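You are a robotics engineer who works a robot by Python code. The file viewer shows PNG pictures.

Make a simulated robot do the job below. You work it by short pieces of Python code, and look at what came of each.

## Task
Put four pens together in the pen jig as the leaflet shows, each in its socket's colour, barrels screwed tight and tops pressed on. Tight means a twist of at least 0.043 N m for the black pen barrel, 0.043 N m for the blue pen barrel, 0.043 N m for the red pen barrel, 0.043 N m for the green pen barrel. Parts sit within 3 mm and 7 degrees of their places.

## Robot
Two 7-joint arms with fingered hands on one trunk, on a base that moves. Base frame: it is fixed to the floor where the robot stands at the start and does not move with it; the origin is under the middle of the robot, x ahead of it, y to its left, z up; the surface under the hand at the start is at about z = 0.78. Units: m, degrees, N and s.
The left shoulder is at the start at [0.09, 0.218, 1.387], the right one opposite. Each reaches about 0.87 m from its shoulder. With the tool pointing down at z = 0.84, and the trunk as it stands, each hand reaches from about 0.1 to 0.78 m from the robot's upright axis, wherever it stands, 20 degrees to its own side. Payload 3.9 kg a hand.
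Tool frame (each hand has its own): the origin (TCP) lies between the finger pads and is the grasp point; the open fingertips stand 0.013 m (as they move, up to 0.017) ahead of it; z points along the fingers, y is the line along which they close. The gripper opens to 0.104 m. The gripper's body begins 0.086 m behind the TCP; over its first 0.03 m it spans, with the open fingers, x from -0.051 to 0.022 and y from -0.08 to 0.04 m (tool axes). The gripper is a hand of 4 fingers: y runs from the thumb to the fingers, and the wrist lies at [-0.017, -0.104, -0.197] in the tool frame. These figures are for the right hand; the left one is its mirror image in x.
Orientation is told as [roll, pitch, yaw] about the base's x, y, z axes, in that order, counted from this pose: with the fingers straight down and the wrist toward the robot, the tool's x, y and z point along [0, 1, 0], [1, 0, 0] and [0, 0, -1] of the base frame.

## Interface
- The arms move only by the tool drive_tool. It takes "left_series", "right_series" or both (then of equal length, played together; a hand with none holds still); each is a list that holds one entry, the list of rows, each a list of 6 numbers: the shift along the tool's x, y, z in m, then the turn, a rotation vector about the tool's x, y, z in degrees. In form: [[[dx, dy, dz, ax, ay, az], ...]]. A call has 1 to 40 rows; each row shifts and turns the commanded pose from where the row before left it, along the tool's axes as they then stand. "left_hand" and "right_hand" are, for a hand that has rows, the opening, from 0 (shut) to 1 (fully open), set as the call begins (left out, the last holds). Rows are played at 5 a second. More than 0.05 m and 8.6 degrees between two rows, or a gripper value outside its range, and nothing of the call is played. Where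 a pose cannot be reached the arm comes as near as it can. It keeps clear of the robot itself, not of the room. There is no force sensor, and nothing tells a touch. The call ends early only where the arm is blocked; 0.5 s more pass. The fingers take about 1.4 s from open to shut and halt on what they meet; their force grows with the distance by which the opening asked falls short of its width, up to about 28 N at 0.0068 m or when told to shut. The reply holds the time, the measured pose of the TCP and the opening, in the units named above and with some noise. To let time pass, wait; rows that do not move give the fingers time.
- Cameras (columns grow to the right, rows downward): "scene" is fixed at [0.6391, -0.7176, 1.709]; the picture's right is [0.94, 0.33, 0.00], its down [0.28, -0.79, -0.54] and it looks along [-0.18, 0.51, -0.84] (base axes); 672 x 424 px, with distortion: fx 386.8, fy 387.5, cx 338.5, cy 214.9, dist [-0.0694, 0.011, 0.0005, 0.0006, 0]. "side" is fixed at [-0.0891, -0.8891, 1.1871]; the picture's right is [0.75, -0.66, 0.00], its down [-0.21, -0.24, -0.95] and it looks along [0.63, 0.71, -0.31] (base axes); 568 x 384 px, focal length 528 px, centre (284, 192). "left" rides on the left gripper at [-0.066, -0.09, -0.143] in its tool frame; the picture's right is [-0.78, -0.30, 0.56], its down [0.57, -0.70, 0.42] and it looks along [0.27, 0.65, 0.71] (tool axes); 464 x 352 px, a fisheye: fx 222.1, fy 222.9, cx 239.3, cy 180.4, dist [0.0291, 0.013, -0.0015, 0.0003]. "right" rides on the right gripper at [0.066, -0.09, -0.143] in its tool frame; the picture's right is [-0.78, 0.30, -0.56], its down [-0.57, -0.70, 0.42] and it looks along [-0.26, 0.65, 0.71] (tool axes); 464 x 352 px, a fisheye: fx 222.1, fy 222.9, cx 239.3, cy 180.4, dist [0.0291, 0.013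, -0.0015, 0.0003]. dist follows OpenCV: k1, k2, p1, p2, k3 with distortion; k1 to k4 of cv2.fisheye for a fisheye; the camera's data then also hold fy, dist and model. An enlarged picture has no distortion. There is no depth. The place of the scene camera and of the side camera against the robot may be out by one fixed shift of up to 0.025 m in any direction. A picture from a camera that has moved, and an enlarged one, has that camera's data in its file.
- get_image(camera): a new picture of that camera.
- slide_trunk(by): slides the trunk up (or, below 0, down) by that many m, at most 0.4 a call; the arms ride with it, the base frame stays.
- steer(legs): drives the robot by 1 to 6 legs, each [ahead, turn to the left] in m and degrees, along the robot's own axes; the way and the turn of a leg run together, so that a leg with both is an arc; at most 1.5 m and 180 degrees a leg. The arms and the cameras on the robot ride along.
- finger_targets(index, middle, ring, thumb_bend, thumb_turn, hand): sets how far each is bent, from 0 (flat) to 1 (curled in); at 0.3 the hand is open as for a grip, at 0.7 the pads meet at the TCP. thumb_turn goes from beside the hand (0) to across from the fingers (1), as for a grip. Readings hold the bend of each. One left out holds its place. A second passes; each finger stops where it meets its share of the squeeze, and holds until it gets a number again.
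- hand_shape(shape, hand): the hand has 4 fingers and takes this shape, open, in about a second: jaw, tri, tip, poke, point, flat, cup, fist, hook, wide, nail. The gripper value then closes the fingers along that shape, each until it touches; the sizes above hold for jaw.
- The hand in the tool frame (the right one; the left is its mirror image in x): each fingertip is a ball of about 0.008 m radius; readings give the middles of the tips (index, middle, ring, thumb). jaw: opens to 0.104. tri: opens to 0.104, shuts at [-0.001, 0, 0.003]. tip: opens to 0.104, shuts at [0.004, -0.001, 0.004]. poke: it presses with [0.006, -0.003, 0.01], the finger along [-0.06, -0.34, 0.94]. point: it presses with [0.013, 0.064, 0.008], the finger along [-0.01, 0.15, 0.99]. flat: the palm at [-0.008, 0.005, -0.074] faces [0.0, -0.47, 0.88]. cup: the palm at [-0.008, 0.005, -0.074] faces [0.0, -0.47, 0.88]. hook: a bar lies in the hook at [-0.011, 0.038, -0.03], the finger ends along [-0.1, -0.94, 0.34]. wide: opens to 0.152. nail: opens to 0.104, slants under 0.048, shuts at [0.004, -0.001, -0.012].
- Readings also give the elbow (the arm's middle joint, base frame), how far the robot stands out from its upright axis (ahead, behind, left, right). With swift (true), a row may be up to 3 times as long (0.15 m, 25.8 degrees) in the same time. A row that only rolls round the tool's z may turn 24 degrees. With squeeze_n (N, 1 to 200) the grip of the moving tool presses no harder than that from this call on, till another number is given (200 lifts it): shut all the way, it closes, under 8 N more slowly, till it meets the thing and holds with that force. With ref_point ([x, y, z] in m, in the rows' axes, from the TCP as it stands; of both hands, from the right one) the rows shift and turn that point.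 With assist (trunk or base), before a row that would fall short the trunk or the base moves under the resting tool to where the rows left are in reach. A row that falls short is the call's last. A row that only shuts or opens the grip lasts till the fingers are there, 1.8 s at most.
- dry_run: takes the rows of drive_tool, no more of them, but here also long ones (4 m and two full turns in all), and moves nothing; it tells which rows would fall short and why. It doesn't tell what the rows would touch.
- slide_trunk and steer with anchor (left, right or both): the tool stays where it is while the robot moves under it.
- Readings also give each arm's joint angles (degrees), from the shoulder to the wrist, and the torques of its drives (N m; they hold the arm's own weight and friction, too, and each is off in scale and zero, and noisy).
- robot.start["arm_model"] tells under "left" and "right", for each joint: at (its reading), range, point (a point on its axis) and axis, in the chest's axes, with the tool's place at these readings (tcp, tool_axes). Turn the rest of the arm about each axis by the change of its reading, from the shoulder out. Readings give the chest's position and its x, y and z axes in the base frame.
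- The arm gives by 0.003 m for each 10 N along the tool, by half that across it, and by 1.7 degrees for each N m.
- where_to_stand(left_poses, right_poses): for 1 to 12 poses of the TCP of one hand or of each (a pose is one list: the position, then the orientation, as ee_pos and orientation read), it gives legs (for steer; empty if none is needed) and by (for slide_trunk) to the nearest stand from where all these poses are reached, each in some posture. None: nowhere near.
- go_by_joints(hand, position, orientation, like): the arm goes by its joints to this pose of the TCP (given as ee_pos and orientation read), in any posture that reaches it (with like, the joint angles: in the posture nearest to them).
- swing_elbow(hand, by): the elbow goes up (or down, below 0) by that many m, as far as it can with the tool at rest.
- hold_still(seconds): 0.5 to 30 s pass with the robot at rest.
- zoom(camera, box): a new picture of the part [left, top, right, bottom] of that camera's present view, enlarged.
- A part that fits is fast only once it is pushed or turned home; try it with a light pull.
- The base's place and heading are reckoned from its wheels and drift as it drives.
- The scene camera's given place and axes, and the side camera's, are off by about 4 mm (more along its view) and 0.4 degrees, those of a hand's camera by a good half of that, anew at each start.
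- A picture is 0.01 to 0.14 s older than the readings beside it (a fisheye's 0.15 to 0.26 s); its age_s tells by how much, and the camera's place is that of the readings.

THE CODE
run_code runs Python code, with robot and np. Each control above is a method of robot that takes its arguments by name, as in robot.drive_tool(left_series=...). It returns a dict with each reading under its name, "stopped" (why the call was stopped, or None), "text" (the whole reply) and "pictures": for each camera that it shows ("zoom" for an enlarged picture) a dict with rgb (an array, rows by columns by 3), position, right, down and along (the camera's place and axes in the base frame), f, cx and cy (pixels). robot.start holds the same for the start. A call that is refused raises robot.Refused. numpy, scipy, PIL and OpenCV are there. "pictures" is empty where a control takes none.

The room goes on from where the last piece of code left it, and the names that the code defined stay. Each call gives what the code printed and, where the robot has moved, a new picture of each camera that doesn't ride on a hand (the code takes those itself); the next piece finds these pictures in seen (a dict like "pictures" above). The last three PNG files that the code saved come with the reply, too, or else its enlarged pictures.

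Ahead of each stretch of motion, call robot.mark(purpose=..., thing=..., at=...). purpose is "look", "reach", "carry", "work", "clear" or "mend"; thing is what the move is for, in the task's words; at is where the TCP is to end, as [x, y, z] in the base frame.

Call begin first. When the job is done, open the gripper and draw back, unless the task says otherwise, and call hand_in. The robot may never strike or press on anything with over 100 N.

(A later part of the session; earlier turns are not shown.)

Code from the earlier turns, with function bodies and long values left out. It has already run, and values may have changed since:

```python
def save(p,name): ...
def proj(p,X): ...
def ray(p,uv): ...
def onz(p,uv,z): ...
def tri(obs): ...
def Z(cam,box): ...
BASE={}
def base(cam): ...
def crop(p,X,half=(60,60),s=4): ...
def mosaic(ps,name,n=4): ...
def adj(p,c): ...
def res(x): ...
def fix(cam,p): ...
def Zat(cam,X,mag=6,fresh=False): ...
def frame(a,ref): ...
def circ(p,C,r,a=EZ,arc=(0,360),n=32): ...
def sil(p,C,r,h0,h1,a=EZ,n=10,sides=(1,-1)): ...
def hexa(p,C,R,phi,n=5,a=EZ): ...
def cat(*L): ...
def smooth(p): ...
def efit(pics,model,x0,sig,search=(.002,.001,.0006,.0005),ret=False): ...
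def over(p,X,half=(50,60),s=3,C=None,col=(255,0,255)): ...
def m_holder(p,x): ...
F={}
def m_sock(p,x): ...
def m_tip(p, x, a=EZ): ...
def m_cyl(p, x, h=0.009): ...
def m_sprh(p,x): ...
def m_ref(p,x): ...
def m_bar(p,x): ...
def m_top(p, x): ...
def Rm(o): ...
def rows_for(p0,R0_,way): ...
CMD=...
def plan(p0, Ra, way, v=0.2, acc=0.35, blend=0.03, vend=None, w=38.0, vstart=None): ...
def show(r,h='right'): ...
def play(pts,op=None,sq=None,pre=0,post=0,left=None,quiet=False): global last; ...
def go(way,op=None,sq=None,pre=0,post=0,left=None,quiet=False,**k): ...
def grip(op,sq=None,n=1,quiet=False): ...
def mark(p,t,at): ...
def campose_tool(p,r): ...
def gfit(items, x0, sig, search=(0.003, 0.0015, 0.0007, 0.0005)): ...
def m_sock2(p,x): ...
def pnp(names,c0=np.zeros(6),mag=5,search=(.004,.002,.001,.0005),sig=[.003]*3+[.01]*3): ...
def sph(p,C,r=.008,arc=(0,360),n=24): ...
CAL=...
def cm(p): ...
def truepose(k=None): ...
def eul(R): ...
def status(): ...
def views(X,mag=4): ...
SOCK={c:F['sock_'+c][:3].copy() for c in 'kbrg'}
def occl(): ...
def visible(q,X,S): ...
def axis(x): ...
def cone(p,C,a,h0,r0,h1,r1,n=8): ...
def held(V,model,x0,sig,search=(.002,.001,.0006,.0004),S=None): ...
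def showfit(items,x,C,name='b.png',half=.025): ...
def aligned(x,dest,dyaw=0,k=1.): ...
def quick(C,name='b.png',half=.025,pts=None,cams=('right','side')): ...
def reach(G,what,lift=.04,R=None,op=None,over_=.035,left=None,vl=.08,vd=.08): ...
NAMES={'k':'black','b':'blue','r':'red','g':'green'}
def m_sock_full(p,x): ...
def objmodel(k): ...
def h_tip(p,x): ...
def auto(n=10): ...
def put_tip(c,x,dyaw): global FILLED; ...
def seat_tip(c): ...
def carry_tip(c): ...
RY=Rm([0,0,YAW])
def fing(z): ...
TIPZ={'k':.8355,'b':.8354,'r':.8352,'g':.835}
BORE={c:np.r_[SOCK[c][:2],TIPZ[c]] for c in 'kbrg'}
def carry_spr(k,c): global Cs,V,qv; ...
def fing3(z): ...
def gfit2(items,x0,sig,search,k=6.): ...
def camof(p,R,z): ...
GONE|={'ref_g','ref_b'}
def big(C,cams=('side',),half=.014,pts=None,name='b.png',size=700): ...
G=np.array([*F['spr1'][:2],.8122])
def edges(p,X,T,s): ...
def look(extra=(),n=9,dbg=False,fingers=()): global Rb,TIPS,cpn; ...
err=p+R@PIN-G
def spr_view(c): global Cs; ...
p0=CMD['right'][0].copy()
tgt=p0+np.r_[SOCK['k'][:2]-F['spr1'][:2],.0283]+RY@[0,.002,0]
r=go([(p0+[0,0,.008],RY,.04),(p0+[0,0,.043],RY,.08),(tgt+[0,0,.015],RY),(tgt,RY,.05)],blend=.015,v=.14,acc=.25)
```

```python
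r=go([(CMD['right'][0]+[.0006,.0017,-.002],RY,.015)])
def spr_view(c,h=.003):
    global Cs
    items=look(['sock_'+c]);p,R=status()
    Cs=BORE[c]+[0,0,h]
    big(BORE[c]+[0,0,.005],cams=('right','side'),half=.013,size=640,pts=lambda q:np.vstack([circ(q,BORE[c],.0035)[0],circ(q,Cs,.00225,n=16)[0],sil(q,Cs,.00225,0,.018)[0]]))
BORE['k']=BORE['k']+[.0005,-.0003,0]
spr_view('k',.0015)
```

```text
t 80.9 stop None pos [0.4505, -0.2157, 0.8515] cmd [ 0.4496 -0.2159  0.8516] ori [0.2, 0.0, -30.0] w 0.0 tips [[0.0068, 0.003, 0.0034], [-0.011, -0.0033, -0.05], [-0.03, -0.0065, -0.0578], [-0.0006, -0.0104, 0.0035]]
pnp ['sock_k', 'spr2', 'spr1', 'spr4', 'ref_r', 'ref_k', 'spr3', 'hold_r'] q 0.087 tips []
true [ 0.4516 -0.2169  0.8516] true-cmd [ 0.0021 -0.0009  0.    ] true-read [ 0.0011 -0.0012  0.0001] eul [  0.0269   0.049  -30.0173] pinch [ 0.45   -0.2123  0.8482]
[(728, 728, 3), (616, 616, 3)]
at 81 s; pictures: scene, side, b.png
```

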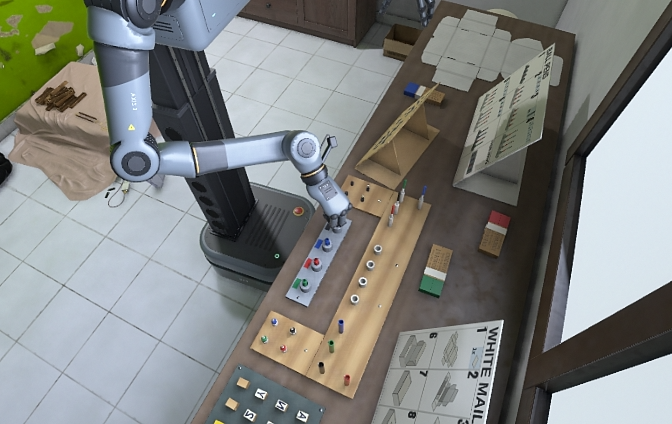

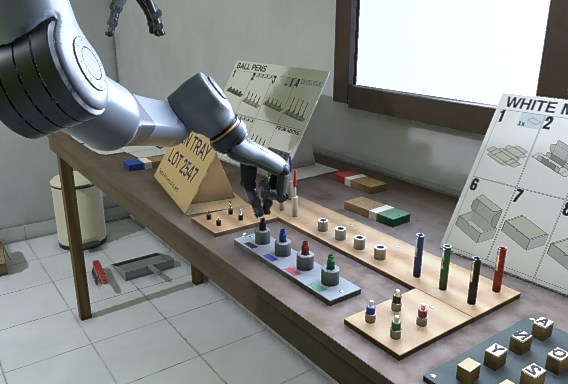

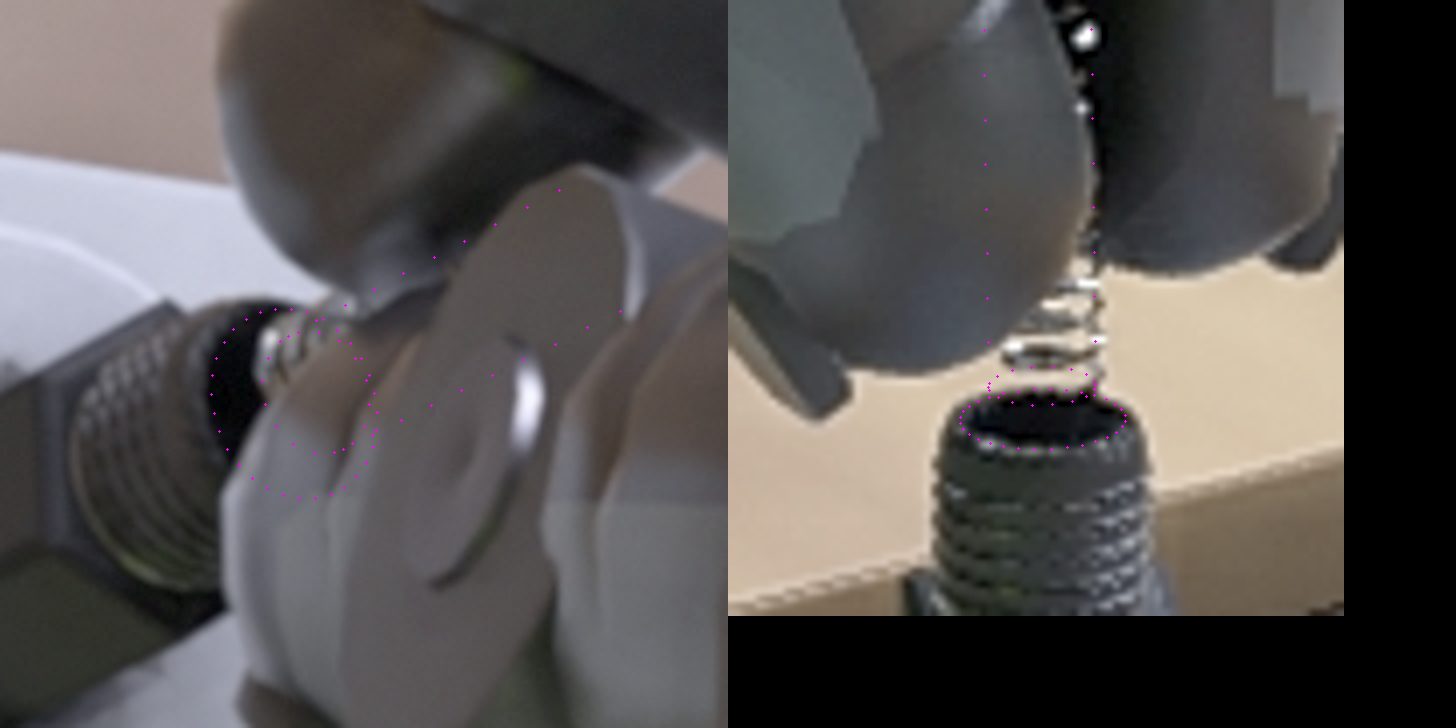

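```python
r=go([(CMD['right'][0]+[-.0003,0,-.0058],RY,.012)])
big(BORE['k']+[0,0,.003],cams=('right','side'),half=.013,size=500,name='a.png')
mark('clear','spring for the black pen',CMD['right'][0])
r=grip(.17)
big(BORE['k']+[0,0,.003],cams=('right','side'),half=.013,size=500)
```

```text
t 81.7 stop None pos [0.4505, -0.217, 0.8447] cmd [ 0.4493 -0.2159  0.8458] ori [0.2, 0.0, -29.9] w 0.0 tips [[0.0068, 0.003, 0.0034], [-0.011, -0.0033, -0.05], [-0.03, -0.0065, -0.0578], [-0.0006, -0.0104, 0.0035]]
[(552, 552, 3), (528, 528, 3)]
t 83.1 stop None pos [0.4504, -0.2171, 0.8446] cmd [ 0.4493 -0.2159  0.8458] ori [0.2, 0.1, -30.0] w 0.0185 tips [[0.0084, 0.0167, 0.0037], [-0.0104, -0.0024, -0.0461], [-0.0302, -0.0074, -0.0541], [0.0001, -0.0182, 0.003]]
[(552, 552, 3), (528, 528, 3)]
at 83 s; pictures: scene, side, a.png, b.png
```

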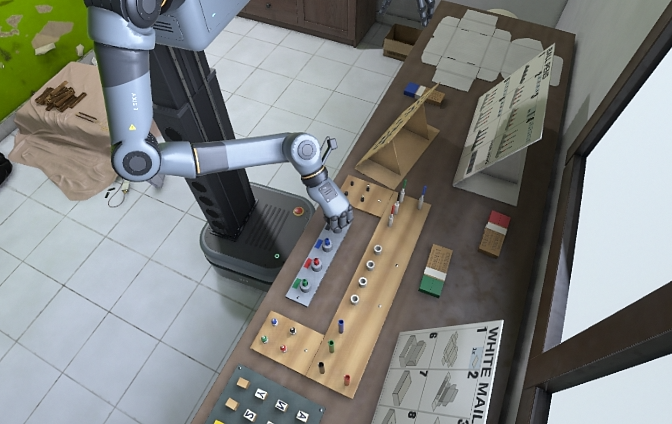

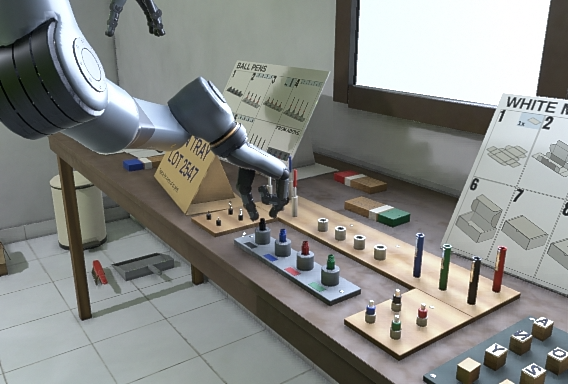

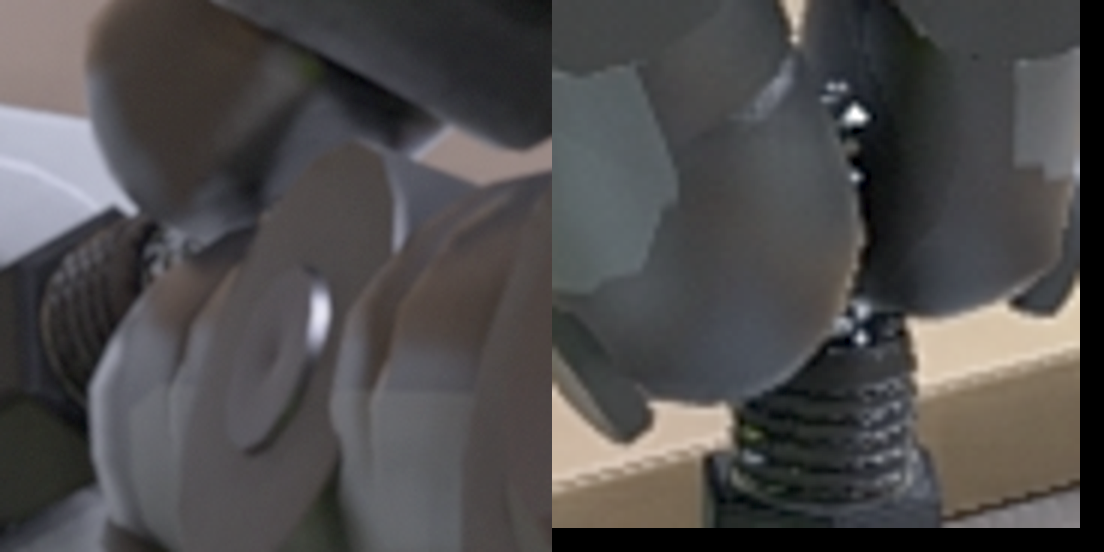

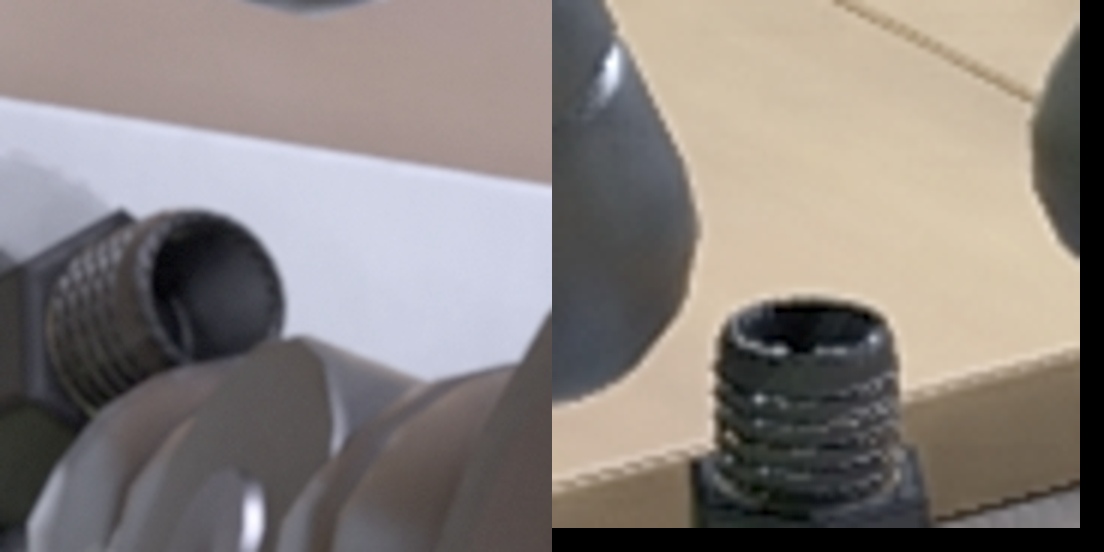

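```python
OFF=np.array([.0021,-.0005,.0003]);PIN=np.array([.0036,-.0008,.0035])
def reach_spr(k):
    global G,err
    G=np.array([*F[k][:2],.8124])
    r=reach(G,'spring',lift=.02,over_=.045,vd=.06,vl=.06)
    items=look([k],fingers=(0,3));p,R=status();err=p+R@PIN-G;print('err',err,R.T@err)
    quick(G,pts=lambda z:np.vstack([fing(z),sil(z,G,.00225,-.0125,.0055)[0]]),half=.025)
reach_spr('spr4')
mosaic([Zat('scene',BORE['k'],6),Zat('side',BORE['k'],4)],'a.png')
```

```text
t 85.8 stop None pos [0.4847, -0.102, 0.815] cmd [ 0.4826 -0.1014  0.8156] ori [0.1, 0.1, -30.0] w 0.0181 tips [[0.0084, 0.0167, 0.0037], [-0.0104, -0.0024, -0.0461], [-0.0302, -0.0074, -0.0541], [0.0001, -0.0182, 0.003]]
pnp ['spr4', 'spr1', 'spr3', 'spr2', 'ref_k', 'ref_r'] q 0.077 tips [[0.0084, 0.0163, 0.0036], [0.0002, -0.0181, 0.0028]]
true [ 0.4845 -0.1026  0.8155] true-cmd [ 0.0019 -0.0012 -0.0001] true-read [-0.0002 -0.0006  0.0005] eul [ -0.0953   0.2007 -29.9829] pinch [ 0.4859 -0.0984  0.8123]
err [-0.0002 -0.0007 -0.0004] [-0.0006  0.0002  0.0004]
at 86 s; pictures: scene, side, b.png, a.png
```

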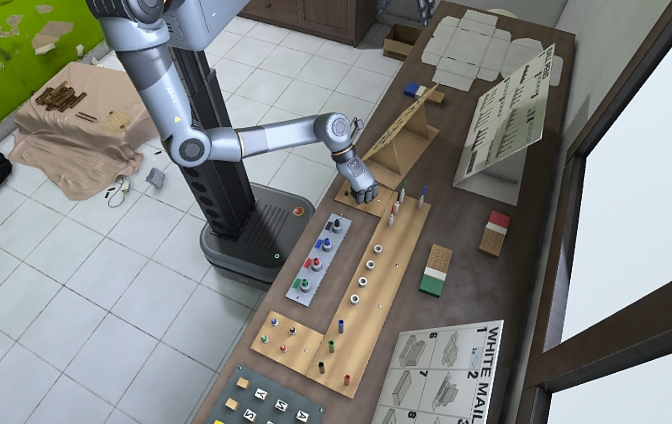

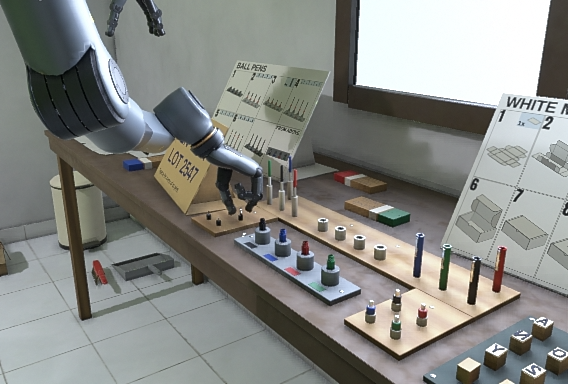

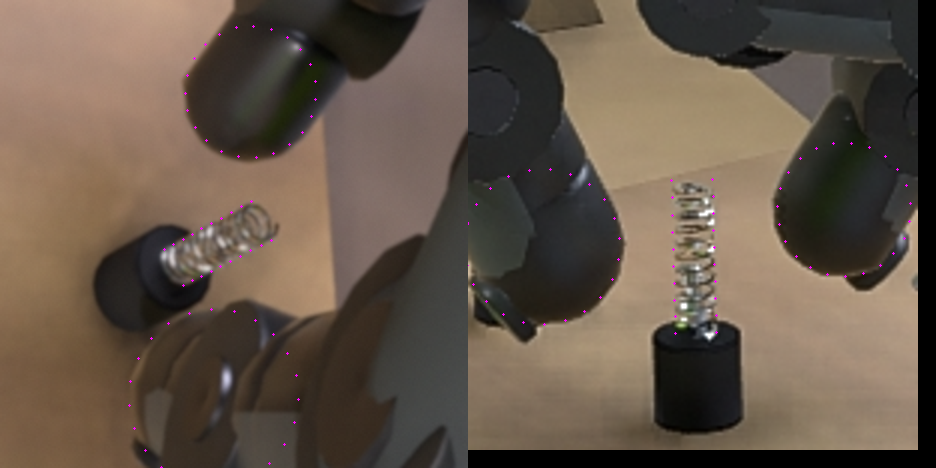

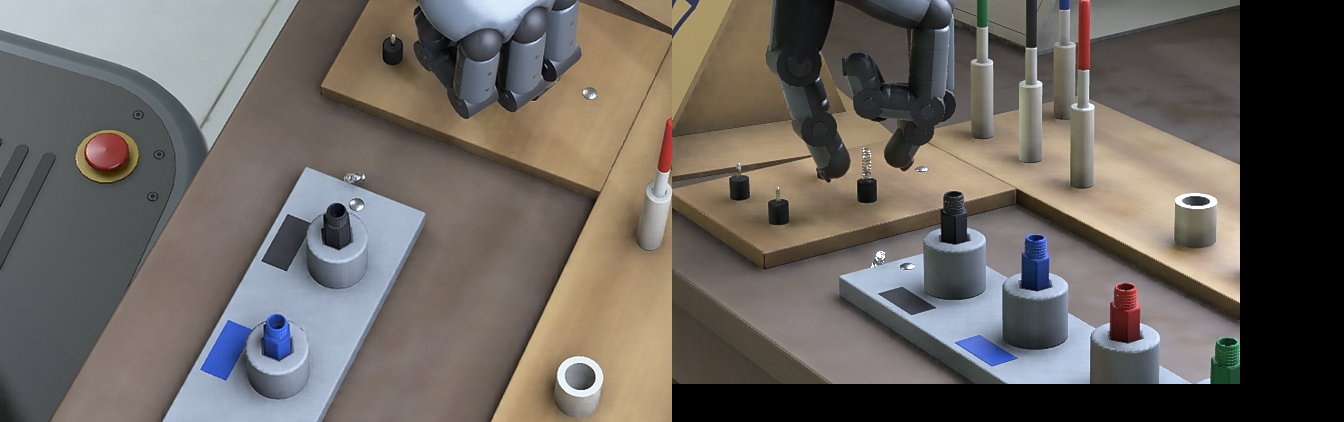

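```python
def grip_spr(corr=True):
    r=go([(CMD['right'][0]-err*[1,1,0]*corr,RY,.02)],op=.015,sq=2,post=6);print(r['right_bend'])
    big(G-[0,0,.002],cams=('right','side'),half=.017,size=600,pts=lambda z:sil(z,G,.00225,-.0125,.0055)[0])
grip_spr()
```

```text
t 88.1 stop None pos [0.4823, -0.1, 0.8151] cmd [ 0.4827 -0.1008  0.8156] ori [0.1, 0.1, -30.0] w 0.0 tips [[0.0068, 0.007, 0.0052], [-0.0104, -0.0034, -0.0492], [-0.03, -0.0066, -0.0571], [0.0003, -0.0088, 0.0038]]
[0.69, 0.95, 0.97, 0.7, 1.0]
[(484, 484, 3), (612, 612, 3)]
at 88 s; pictures: scene, side, b.png
```

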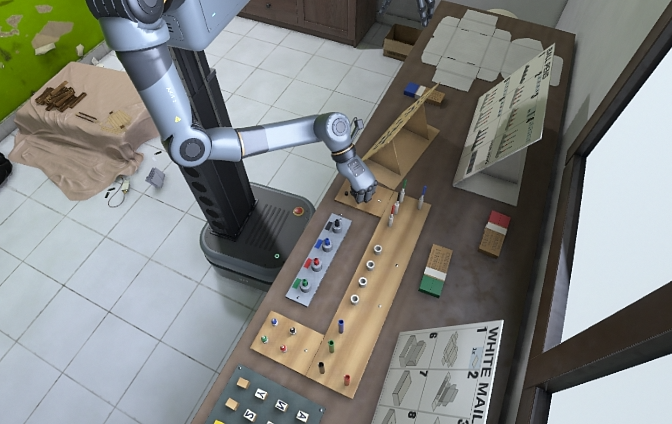

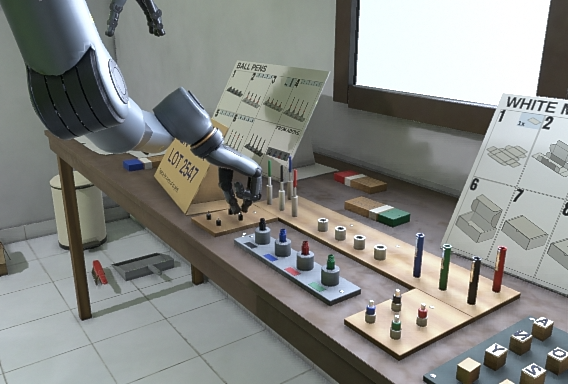

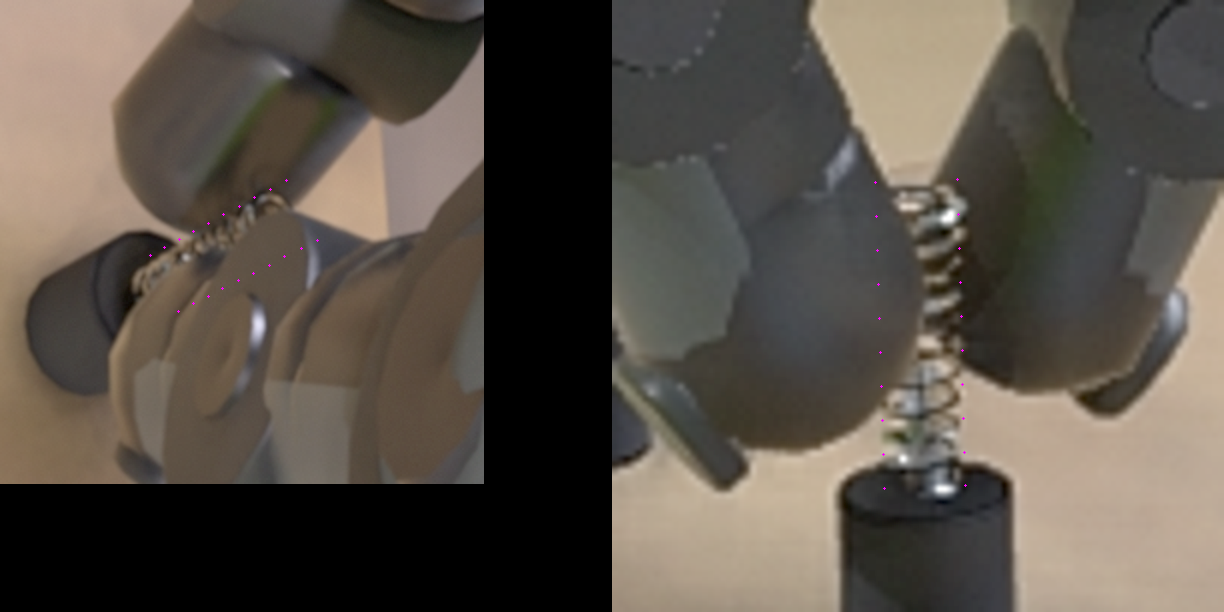

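```python
def fit_bore(c):
    V=[Zat(k,SOCK[c]+[0,0,.012]) for k in('side','scene')]
    x,q=efit(V,m_tip,[*SOCK[c][:2],TIPZ[c],np.radians(-4),.0064,.0045,.0035],[.0006,.0006,.0005,.1,.0001,.0001,.0001],search=(.001,.0006,.0004))
    print('bore',c,x[:3]-[*SOCK[c][:2],0],q);BORE[c]=x[:3].copy()
for c in 'kbrg':fit_bore(c)
def carry_spr(k,c):
    p0=CMD['right'][0].copy();tgt=p0+np.r_[BORE[c][:2]-F[k][:2],.0382]
    mark('carry','spring for the '+NAMES[c]+' pen',tgt-[0,0,.007])
    r=go([(p0+[0,0,.014],RY,.025),(p0+[0,0,.056],RY,.08),(tgt+[0,0,.018],RY),(tgt,RY,.05)],blend=.015,v=.15,acc=.25)
    spr_view(c,.0025)
carry_spr('spr4','b')
```

```text
bore k [0.     0.0005 0.8354] 0.17255265308199055
bore b [-0.0001 -0.0003  0.8352] 0.15151690885519076
bore r [-0.      0.0003  0.8351] 0.08226387812086151
bore g [-0.0001 -0.0001  0.8351] 0.143675269773474
t 91.8 stop None pos [0.4401, -0.2768, 0.8517] cmd [ 0.4408 -0.2771  0.8538] ori [0.1, 0.2, -30.0] w 0.0 tips [[0.0068, 0.007, 0.0052], [-0.0104, -0.0034, -0.0492], [-0.03, -0.0066, -0.0571], [0.0003, -0.0088, 0.0038]]
pnp ['sock_b', 'sock_k', 'ref_r', 'spr4', 'ref_k', 'hold_r', 'hold_b'] q 0.073 tips []
true [ 0.4422 -0.2775  0.8528] true-cmd [ 0.0015 -0.0003 -0.001 ] true-read [ 0.0021 -0.0007  0.0011] eul [ -0.1094   0.2258 -29.9972] pinch [ 0.4432 -0.2739  0.8483]
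[(712, 712, 3), (644, 644, 3)]
at 92 s; pictures: scene, side, b.png
```

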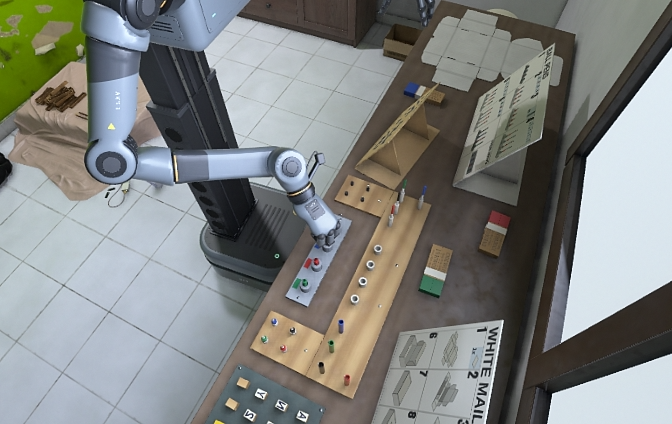

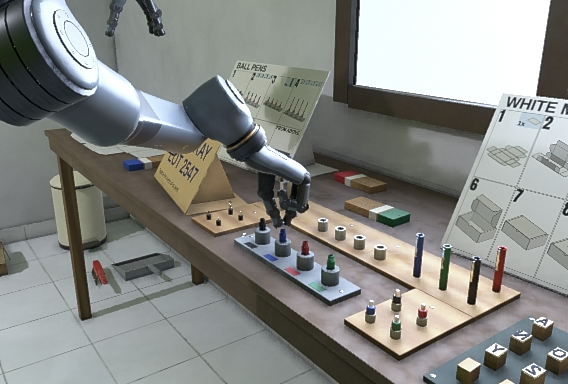

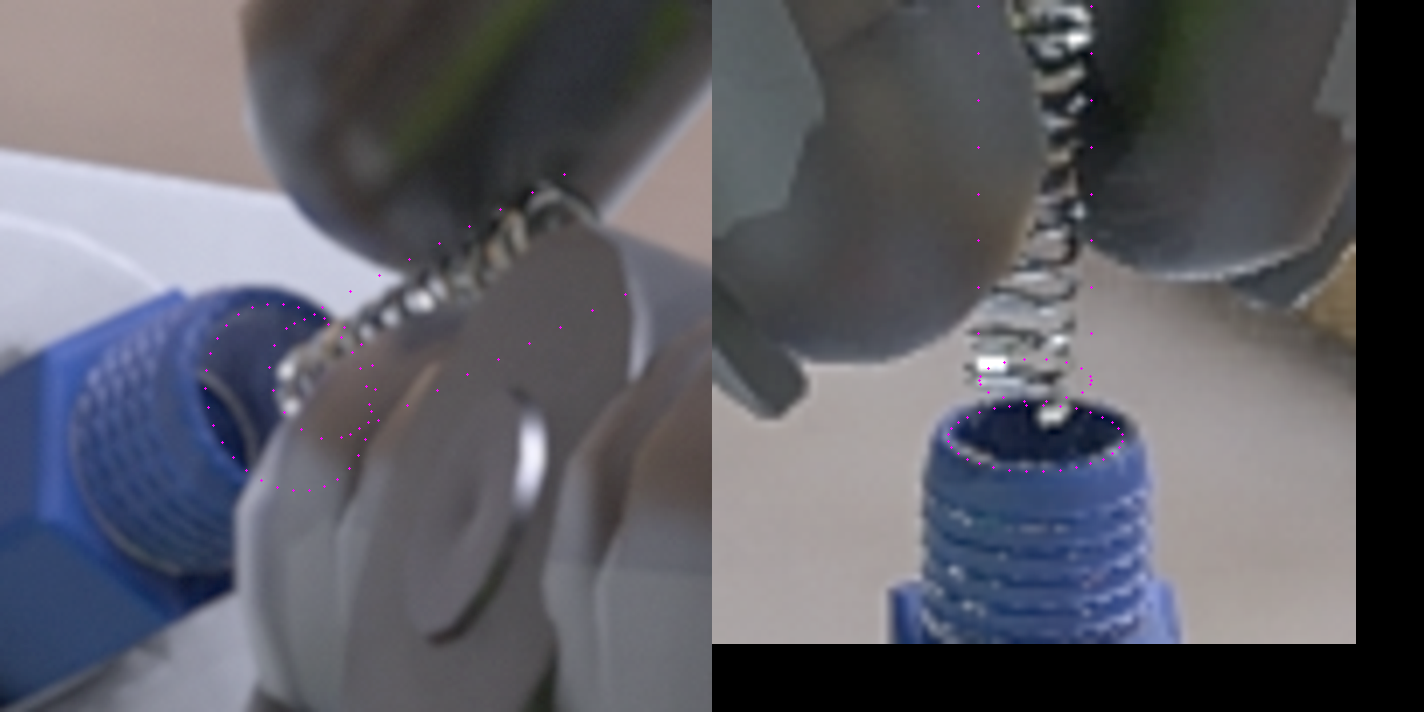

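```python
def lat(side_mm,hand_mm,C):
    out=[]
    s=C-fix('side',BASE['side'])['position'];h=C-CAL[-1]['true']['position']
    A=np.array([[s[1],-s[0]],[h[1],-h[0]]]);A/=np.linalg.norm(A,axis=1)[:,None]
    return np.r_[np.linalg.solve(A,[side_mm*1e-3,hand_mm*1e-3]),0]
def put_spr(c,side_mm,hand_mm,down):
    d=lat(side_mm,hand_mm,BORE[c]);print(d);p0,Rc=CMD['right']
    r=go([(p0-d-[0,0,.0004],Rc,.008),(p0-d-[0,0,down],Rc,.012)],blend=.0005)
    big(BORE[c]+[0,0,.003],cams=('right','side'),half=.013,size=500,name='a.png')
put_spr('b',-.6,1.0,.006)
```

```text
[-0.001  -0.0002  0.    ]
t 92.8 stop None pos [0.4418, -0.276, 0.8469] cmd [ 0.4418 -0.2769  0.8478] ori [0.1, 0.1, -30.0] w 0.0 tips [[0.0068, 0.007, 0.0052], [-0.0104, -0.0034, -0.0492], [-0.03, -0.0066, -0.0571], [0.0003, -0.0088, 0.0038]]
[(552, 552, 3), (460, 460, 3)]
at 93 s; pictures: scene, side, a.png
```

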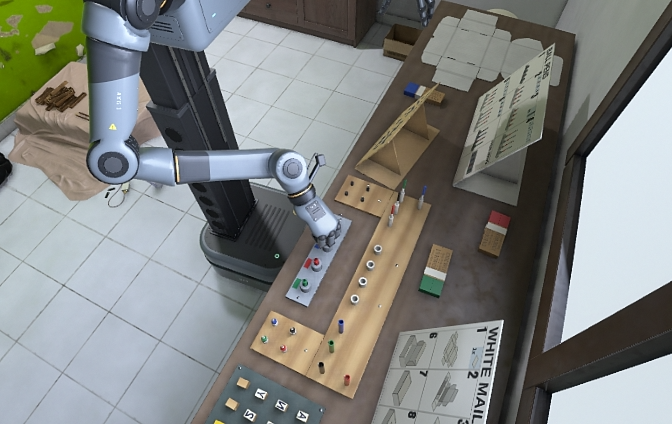

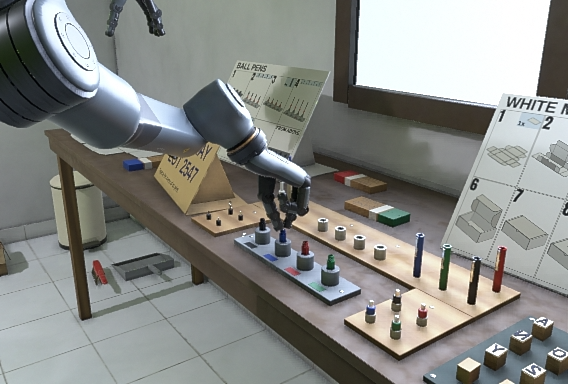

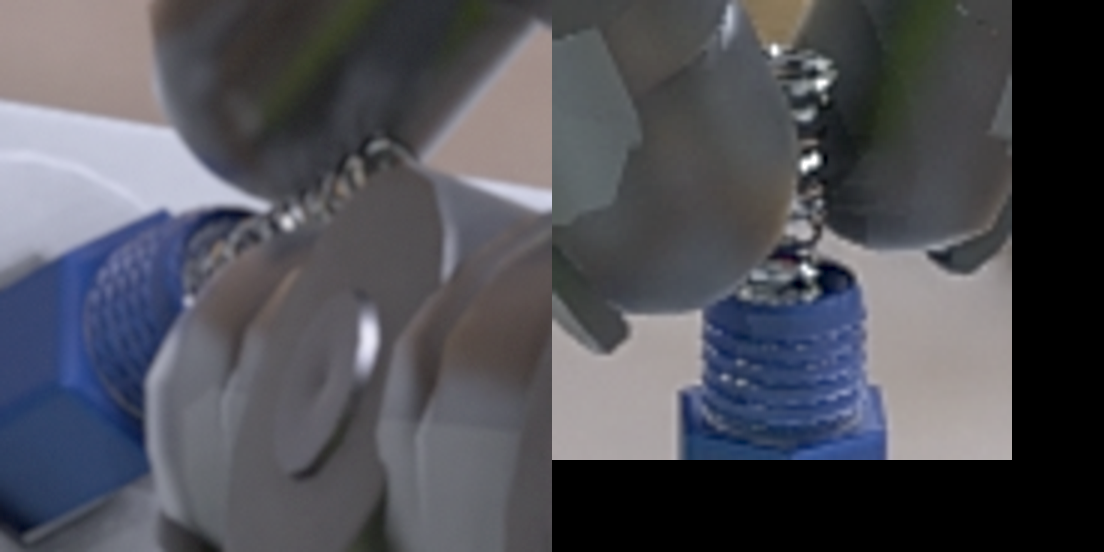

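```python
mark('clear','spring for the blue pen',CMD['right'][0])
r=grip(.17)
big(BORE['b']+[0,0,.003],cams=('right','side'),half=.013,size=500,name='a.png')
```

```text
t 94.2 stop None pos [0.4417, -0.276, 0.8469] cmd [ 0.4418 -0.2769  0.8478] ori [0.1, 0.1, -30.0] w 0.0153 tips [[0.0077, 0.0156, 0.0046], [-0.0104, -0.0038, -0.0457], [-0.0302, -0.0072, -0.054], [-0.0003, -0.0179, 0.0035]]
[(552, 552, 3), (460, 460, 3)]
at 94 s; pictures: scene, side, a.png
```

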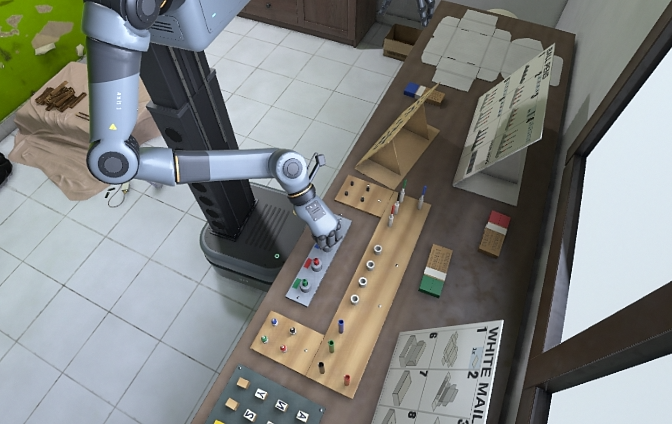

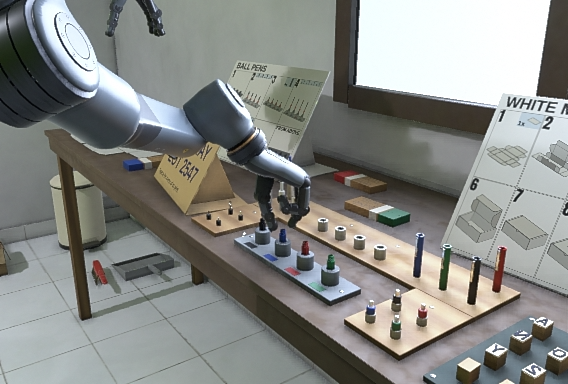

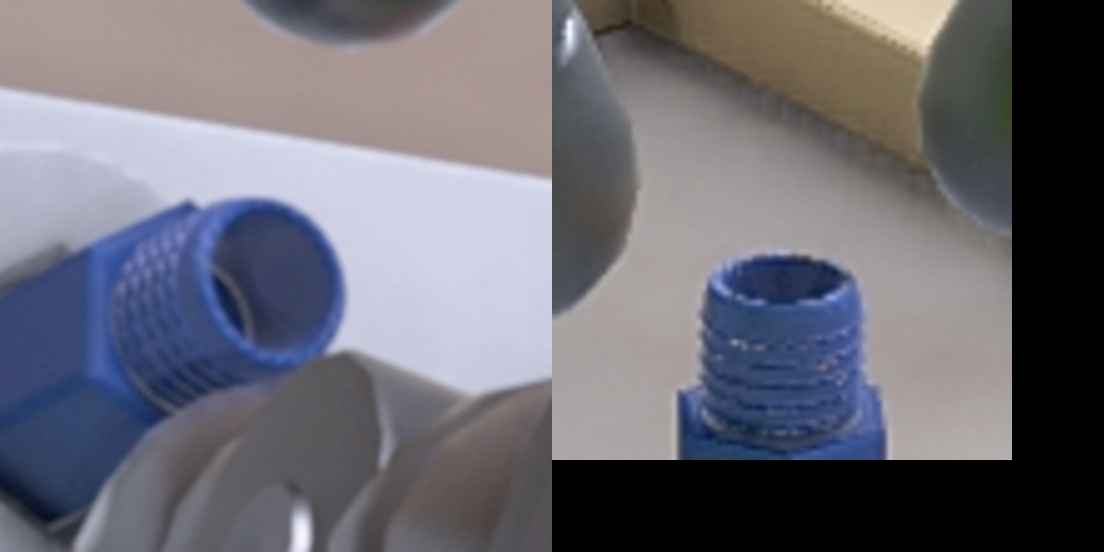

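```python
GONE|={'ref_k'}
reach_spr('spr3')
```

```text
t 97.2 stop None pos [0.4867, -0.061, 0.8144] cmd [ 0.4864 -0.0615  0.8156] ori [0.1, 0.1, -30.0] w 0.0154 tips [[0.0077, 0.0156, 0.0046], [-0.0104, -0.0038, -0.0457], [-0.0302, -0.0072, -0.054], [-0.0003, -0.0179, 0.0035]]
pnp ['spr3', 'spr1'] q 0.065 tips [[0.0077, 0.016, 0.0045], [-0.0002, -0.0181, 0.0034]]
true [ 0.488  -0.0612  0.8166] true-cmd [0.0016 0.0002 0.001 ] true-read [ 0.0013 -0.0002  0.0022] eul [ -0.0349   0.1426 -29.9852] pinch [ 0.4889 -0.0575  0.8126]
err [-0.0005  0.0007  0.0007] [ 0.0004 -0.0008 -0.0007]
at 97 s; pictures: scene, side, b.png
```

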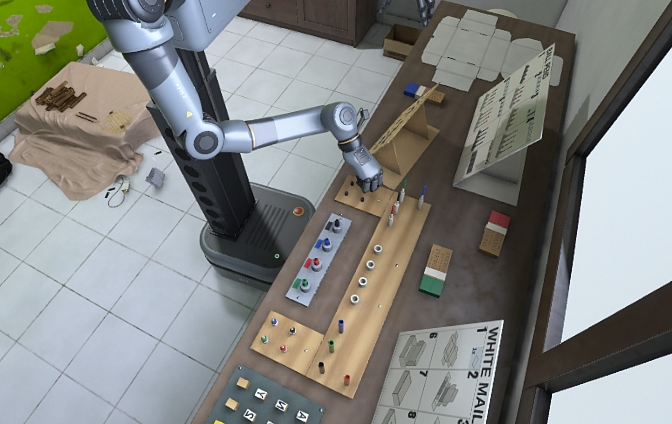

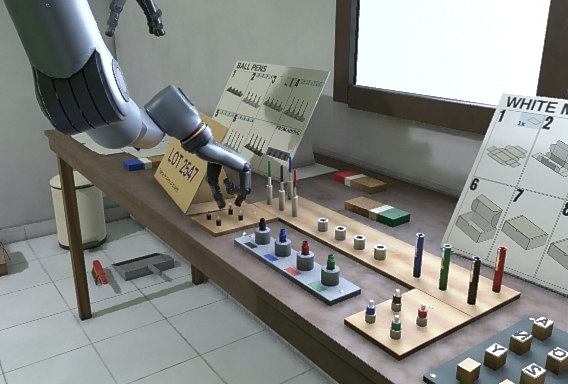

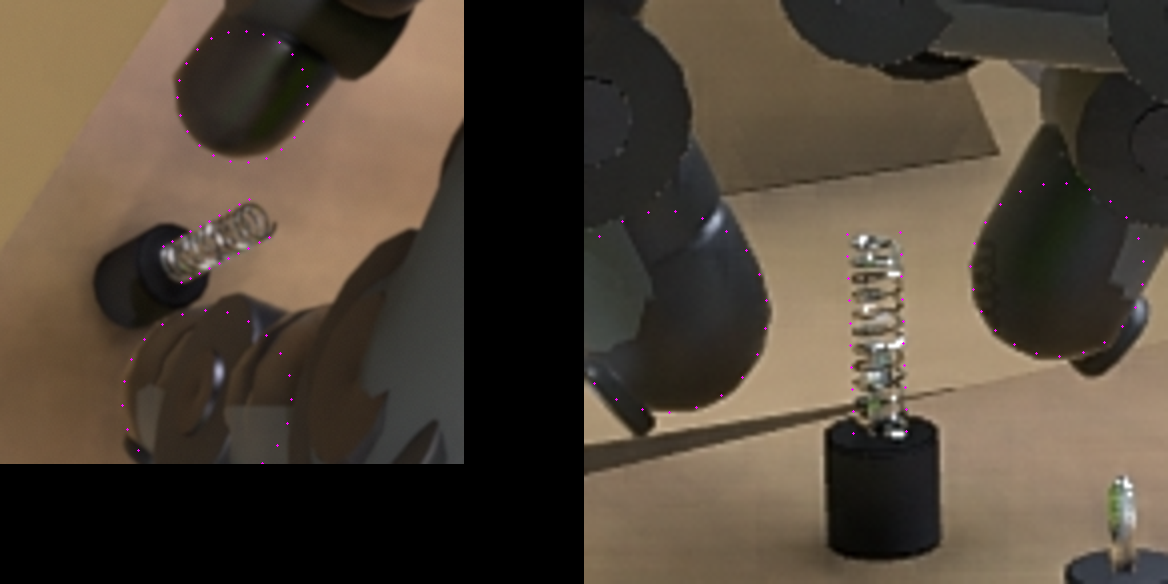

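```python
err=err+[0,.0002,0]
grip_spr()
```

```text
t 98.6 stop None pos [0.4878, -0.0623, 0.8153] cmd [ 0.4868 -0.0624  0.8156] ori [0.1, 0.1, -30.0] w 0.0003 tips [[0.0068, 0.0034, 0.0036], [-0.0112, -0.0029, -0.0494], [-0.0307, -0.0063, -0.0572], [-0.0006, -0.0104, 0.0025]]
[0.68, 0.95, 0.97, 0.69, 1.0]
[(714, 714, 3), (588, 588, 3)]
at 99 s; pictures: scene, side, b.png
```

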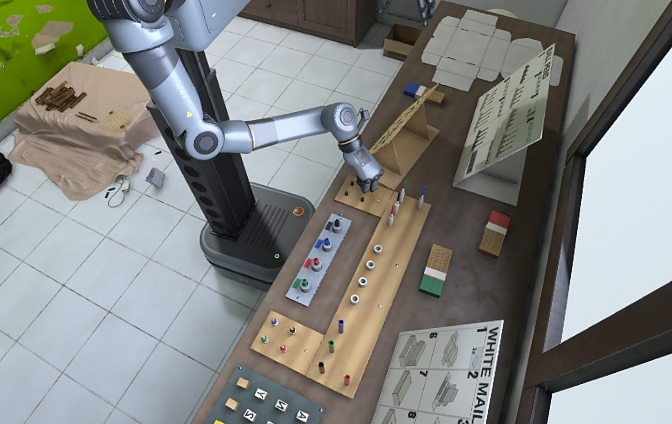

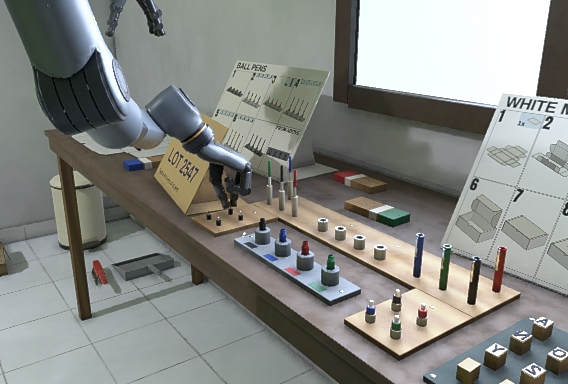

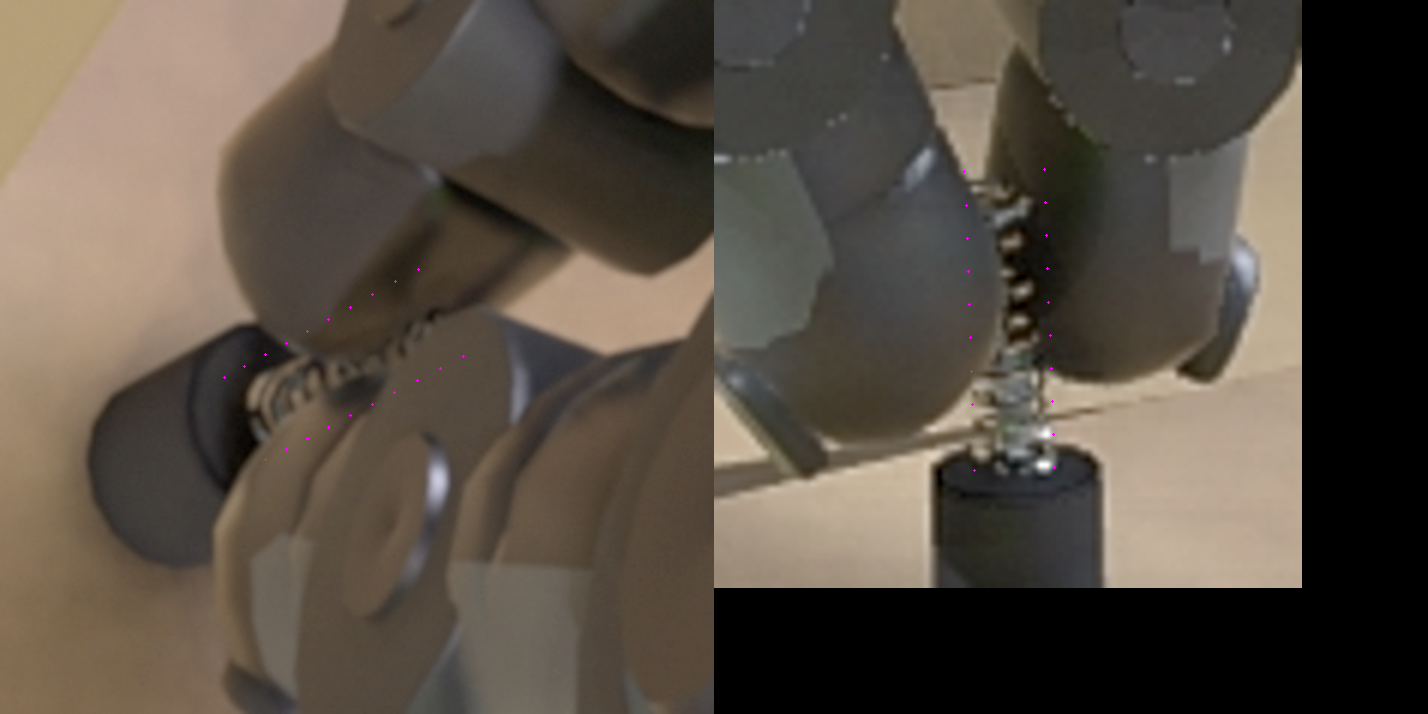

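```python
GONE-={'ref_k','ref_g','ref_b'}
carry_spr('spr3','r')
```

```text
t 102.7 stop None pos [0.4356, -0.3403, 0.8518] cmd [ 0.4353 -0.3399  0.8538] ori [0.1, 0.2, -30.0] w 0.0003 tips [[0.0069, 0.0031, 0.0043], [-0.0112, -0.0029, -0.0494], [-0.0307, -0.0063, -0.0572], [-0.0005, -0.0118, 0.0027]]
pnp ['sock_r', 'sock_k', 'sock_b', 'hold_r', 'hold_b', 'hold_g', 'hold_k'] q 0.073 tips []
true [ 0.4367 -0.3425  0.854 ] true-cmd [ 0.0015 -0.0026  0.0002] true-read [ 0.0011 -0.0022  0.0022] eul [ -0.0717   0.2051 -30.0047] pinch [ 0.4346 -0.3375  0.8505]
[(712, 712, 3), (686, 686, 3)]
at 103 s; pictures: scene, side, b.png
```

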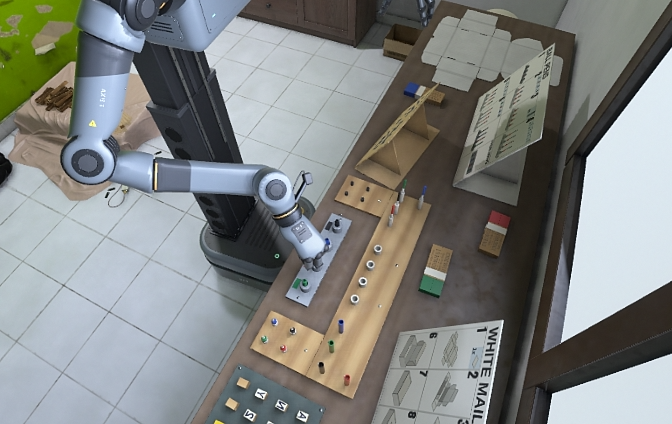

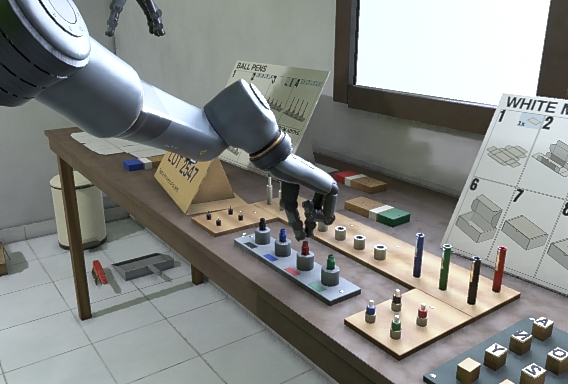

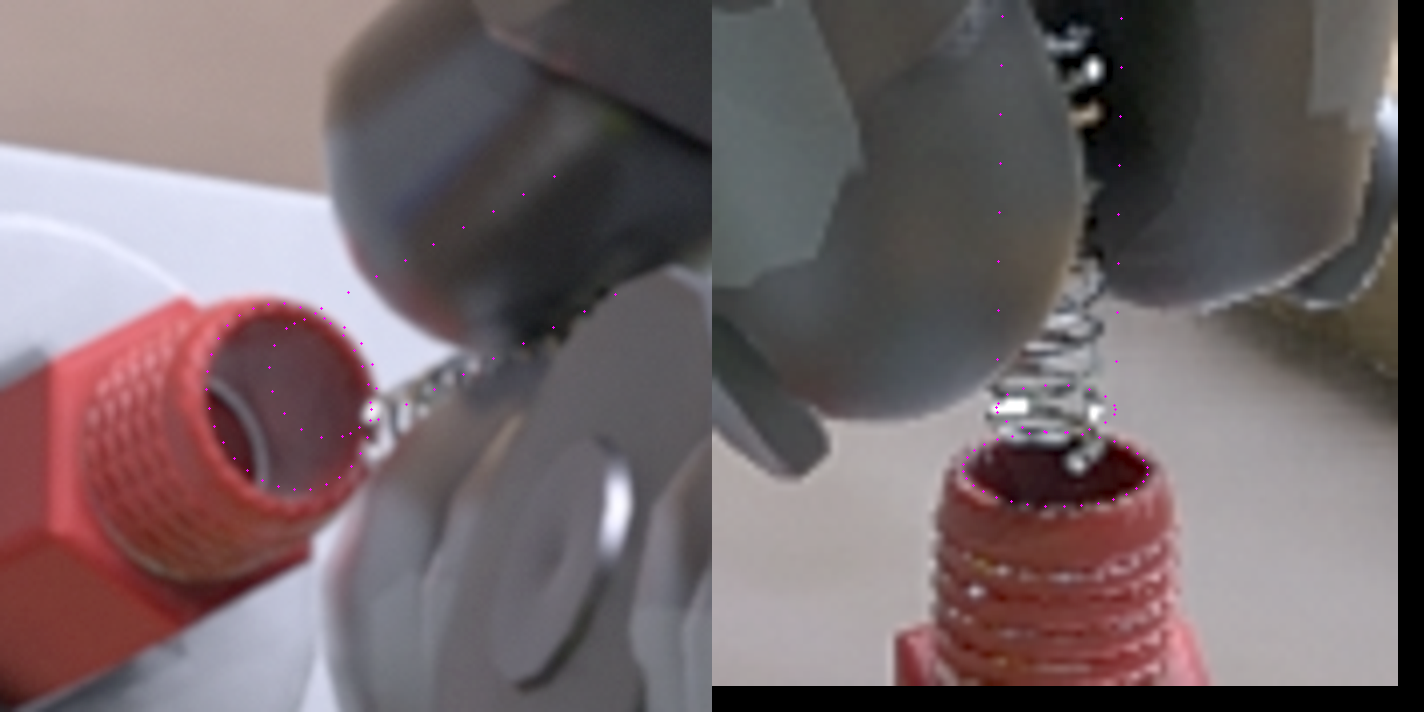

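```python
d=lat(-.4,3.6,BORE['r']);print(d)
r=go([(CMD['right'][0]-d-[0,0,.0015],RY,.015)])
spr_view('r',.0015)
```

```text
[-0.0028 -0.0024  0.    ]
t 103.6 stop None pos [0.439, -0.3385, 0.8503] cmd [ 0.4381 -0.3375  0.8523] ori [0.1, 0.1, -30.0] w 0.0003 tips [[0.0069, 0.0031, 0.0043], [-0.0112, -0.0029, -0.0494], [-0.0307, -0.0063, -0.0572], [-0.0005, -0.0118, 0.0027]]
pnp ['sock_r', 'sock_k', 'sock_b', 'hold_r', 'hold_b', 'hold_g', 'hold_k'] q 0.055 tips []
true [ 0.4399 -0.3392  0.8502] true-cmd [ 0.0018 -0.0018 -0.0021] true-read [ 0.0009 -0.0007 -0.0001] eul [ -0.0917   0.2032 -29.999 ] pinch [ 0.4377 -0.3343  0.8468]
[(728, 728, 3), (686, 686, 3)]
at 104 s; pictures: scene, side, b.png
```

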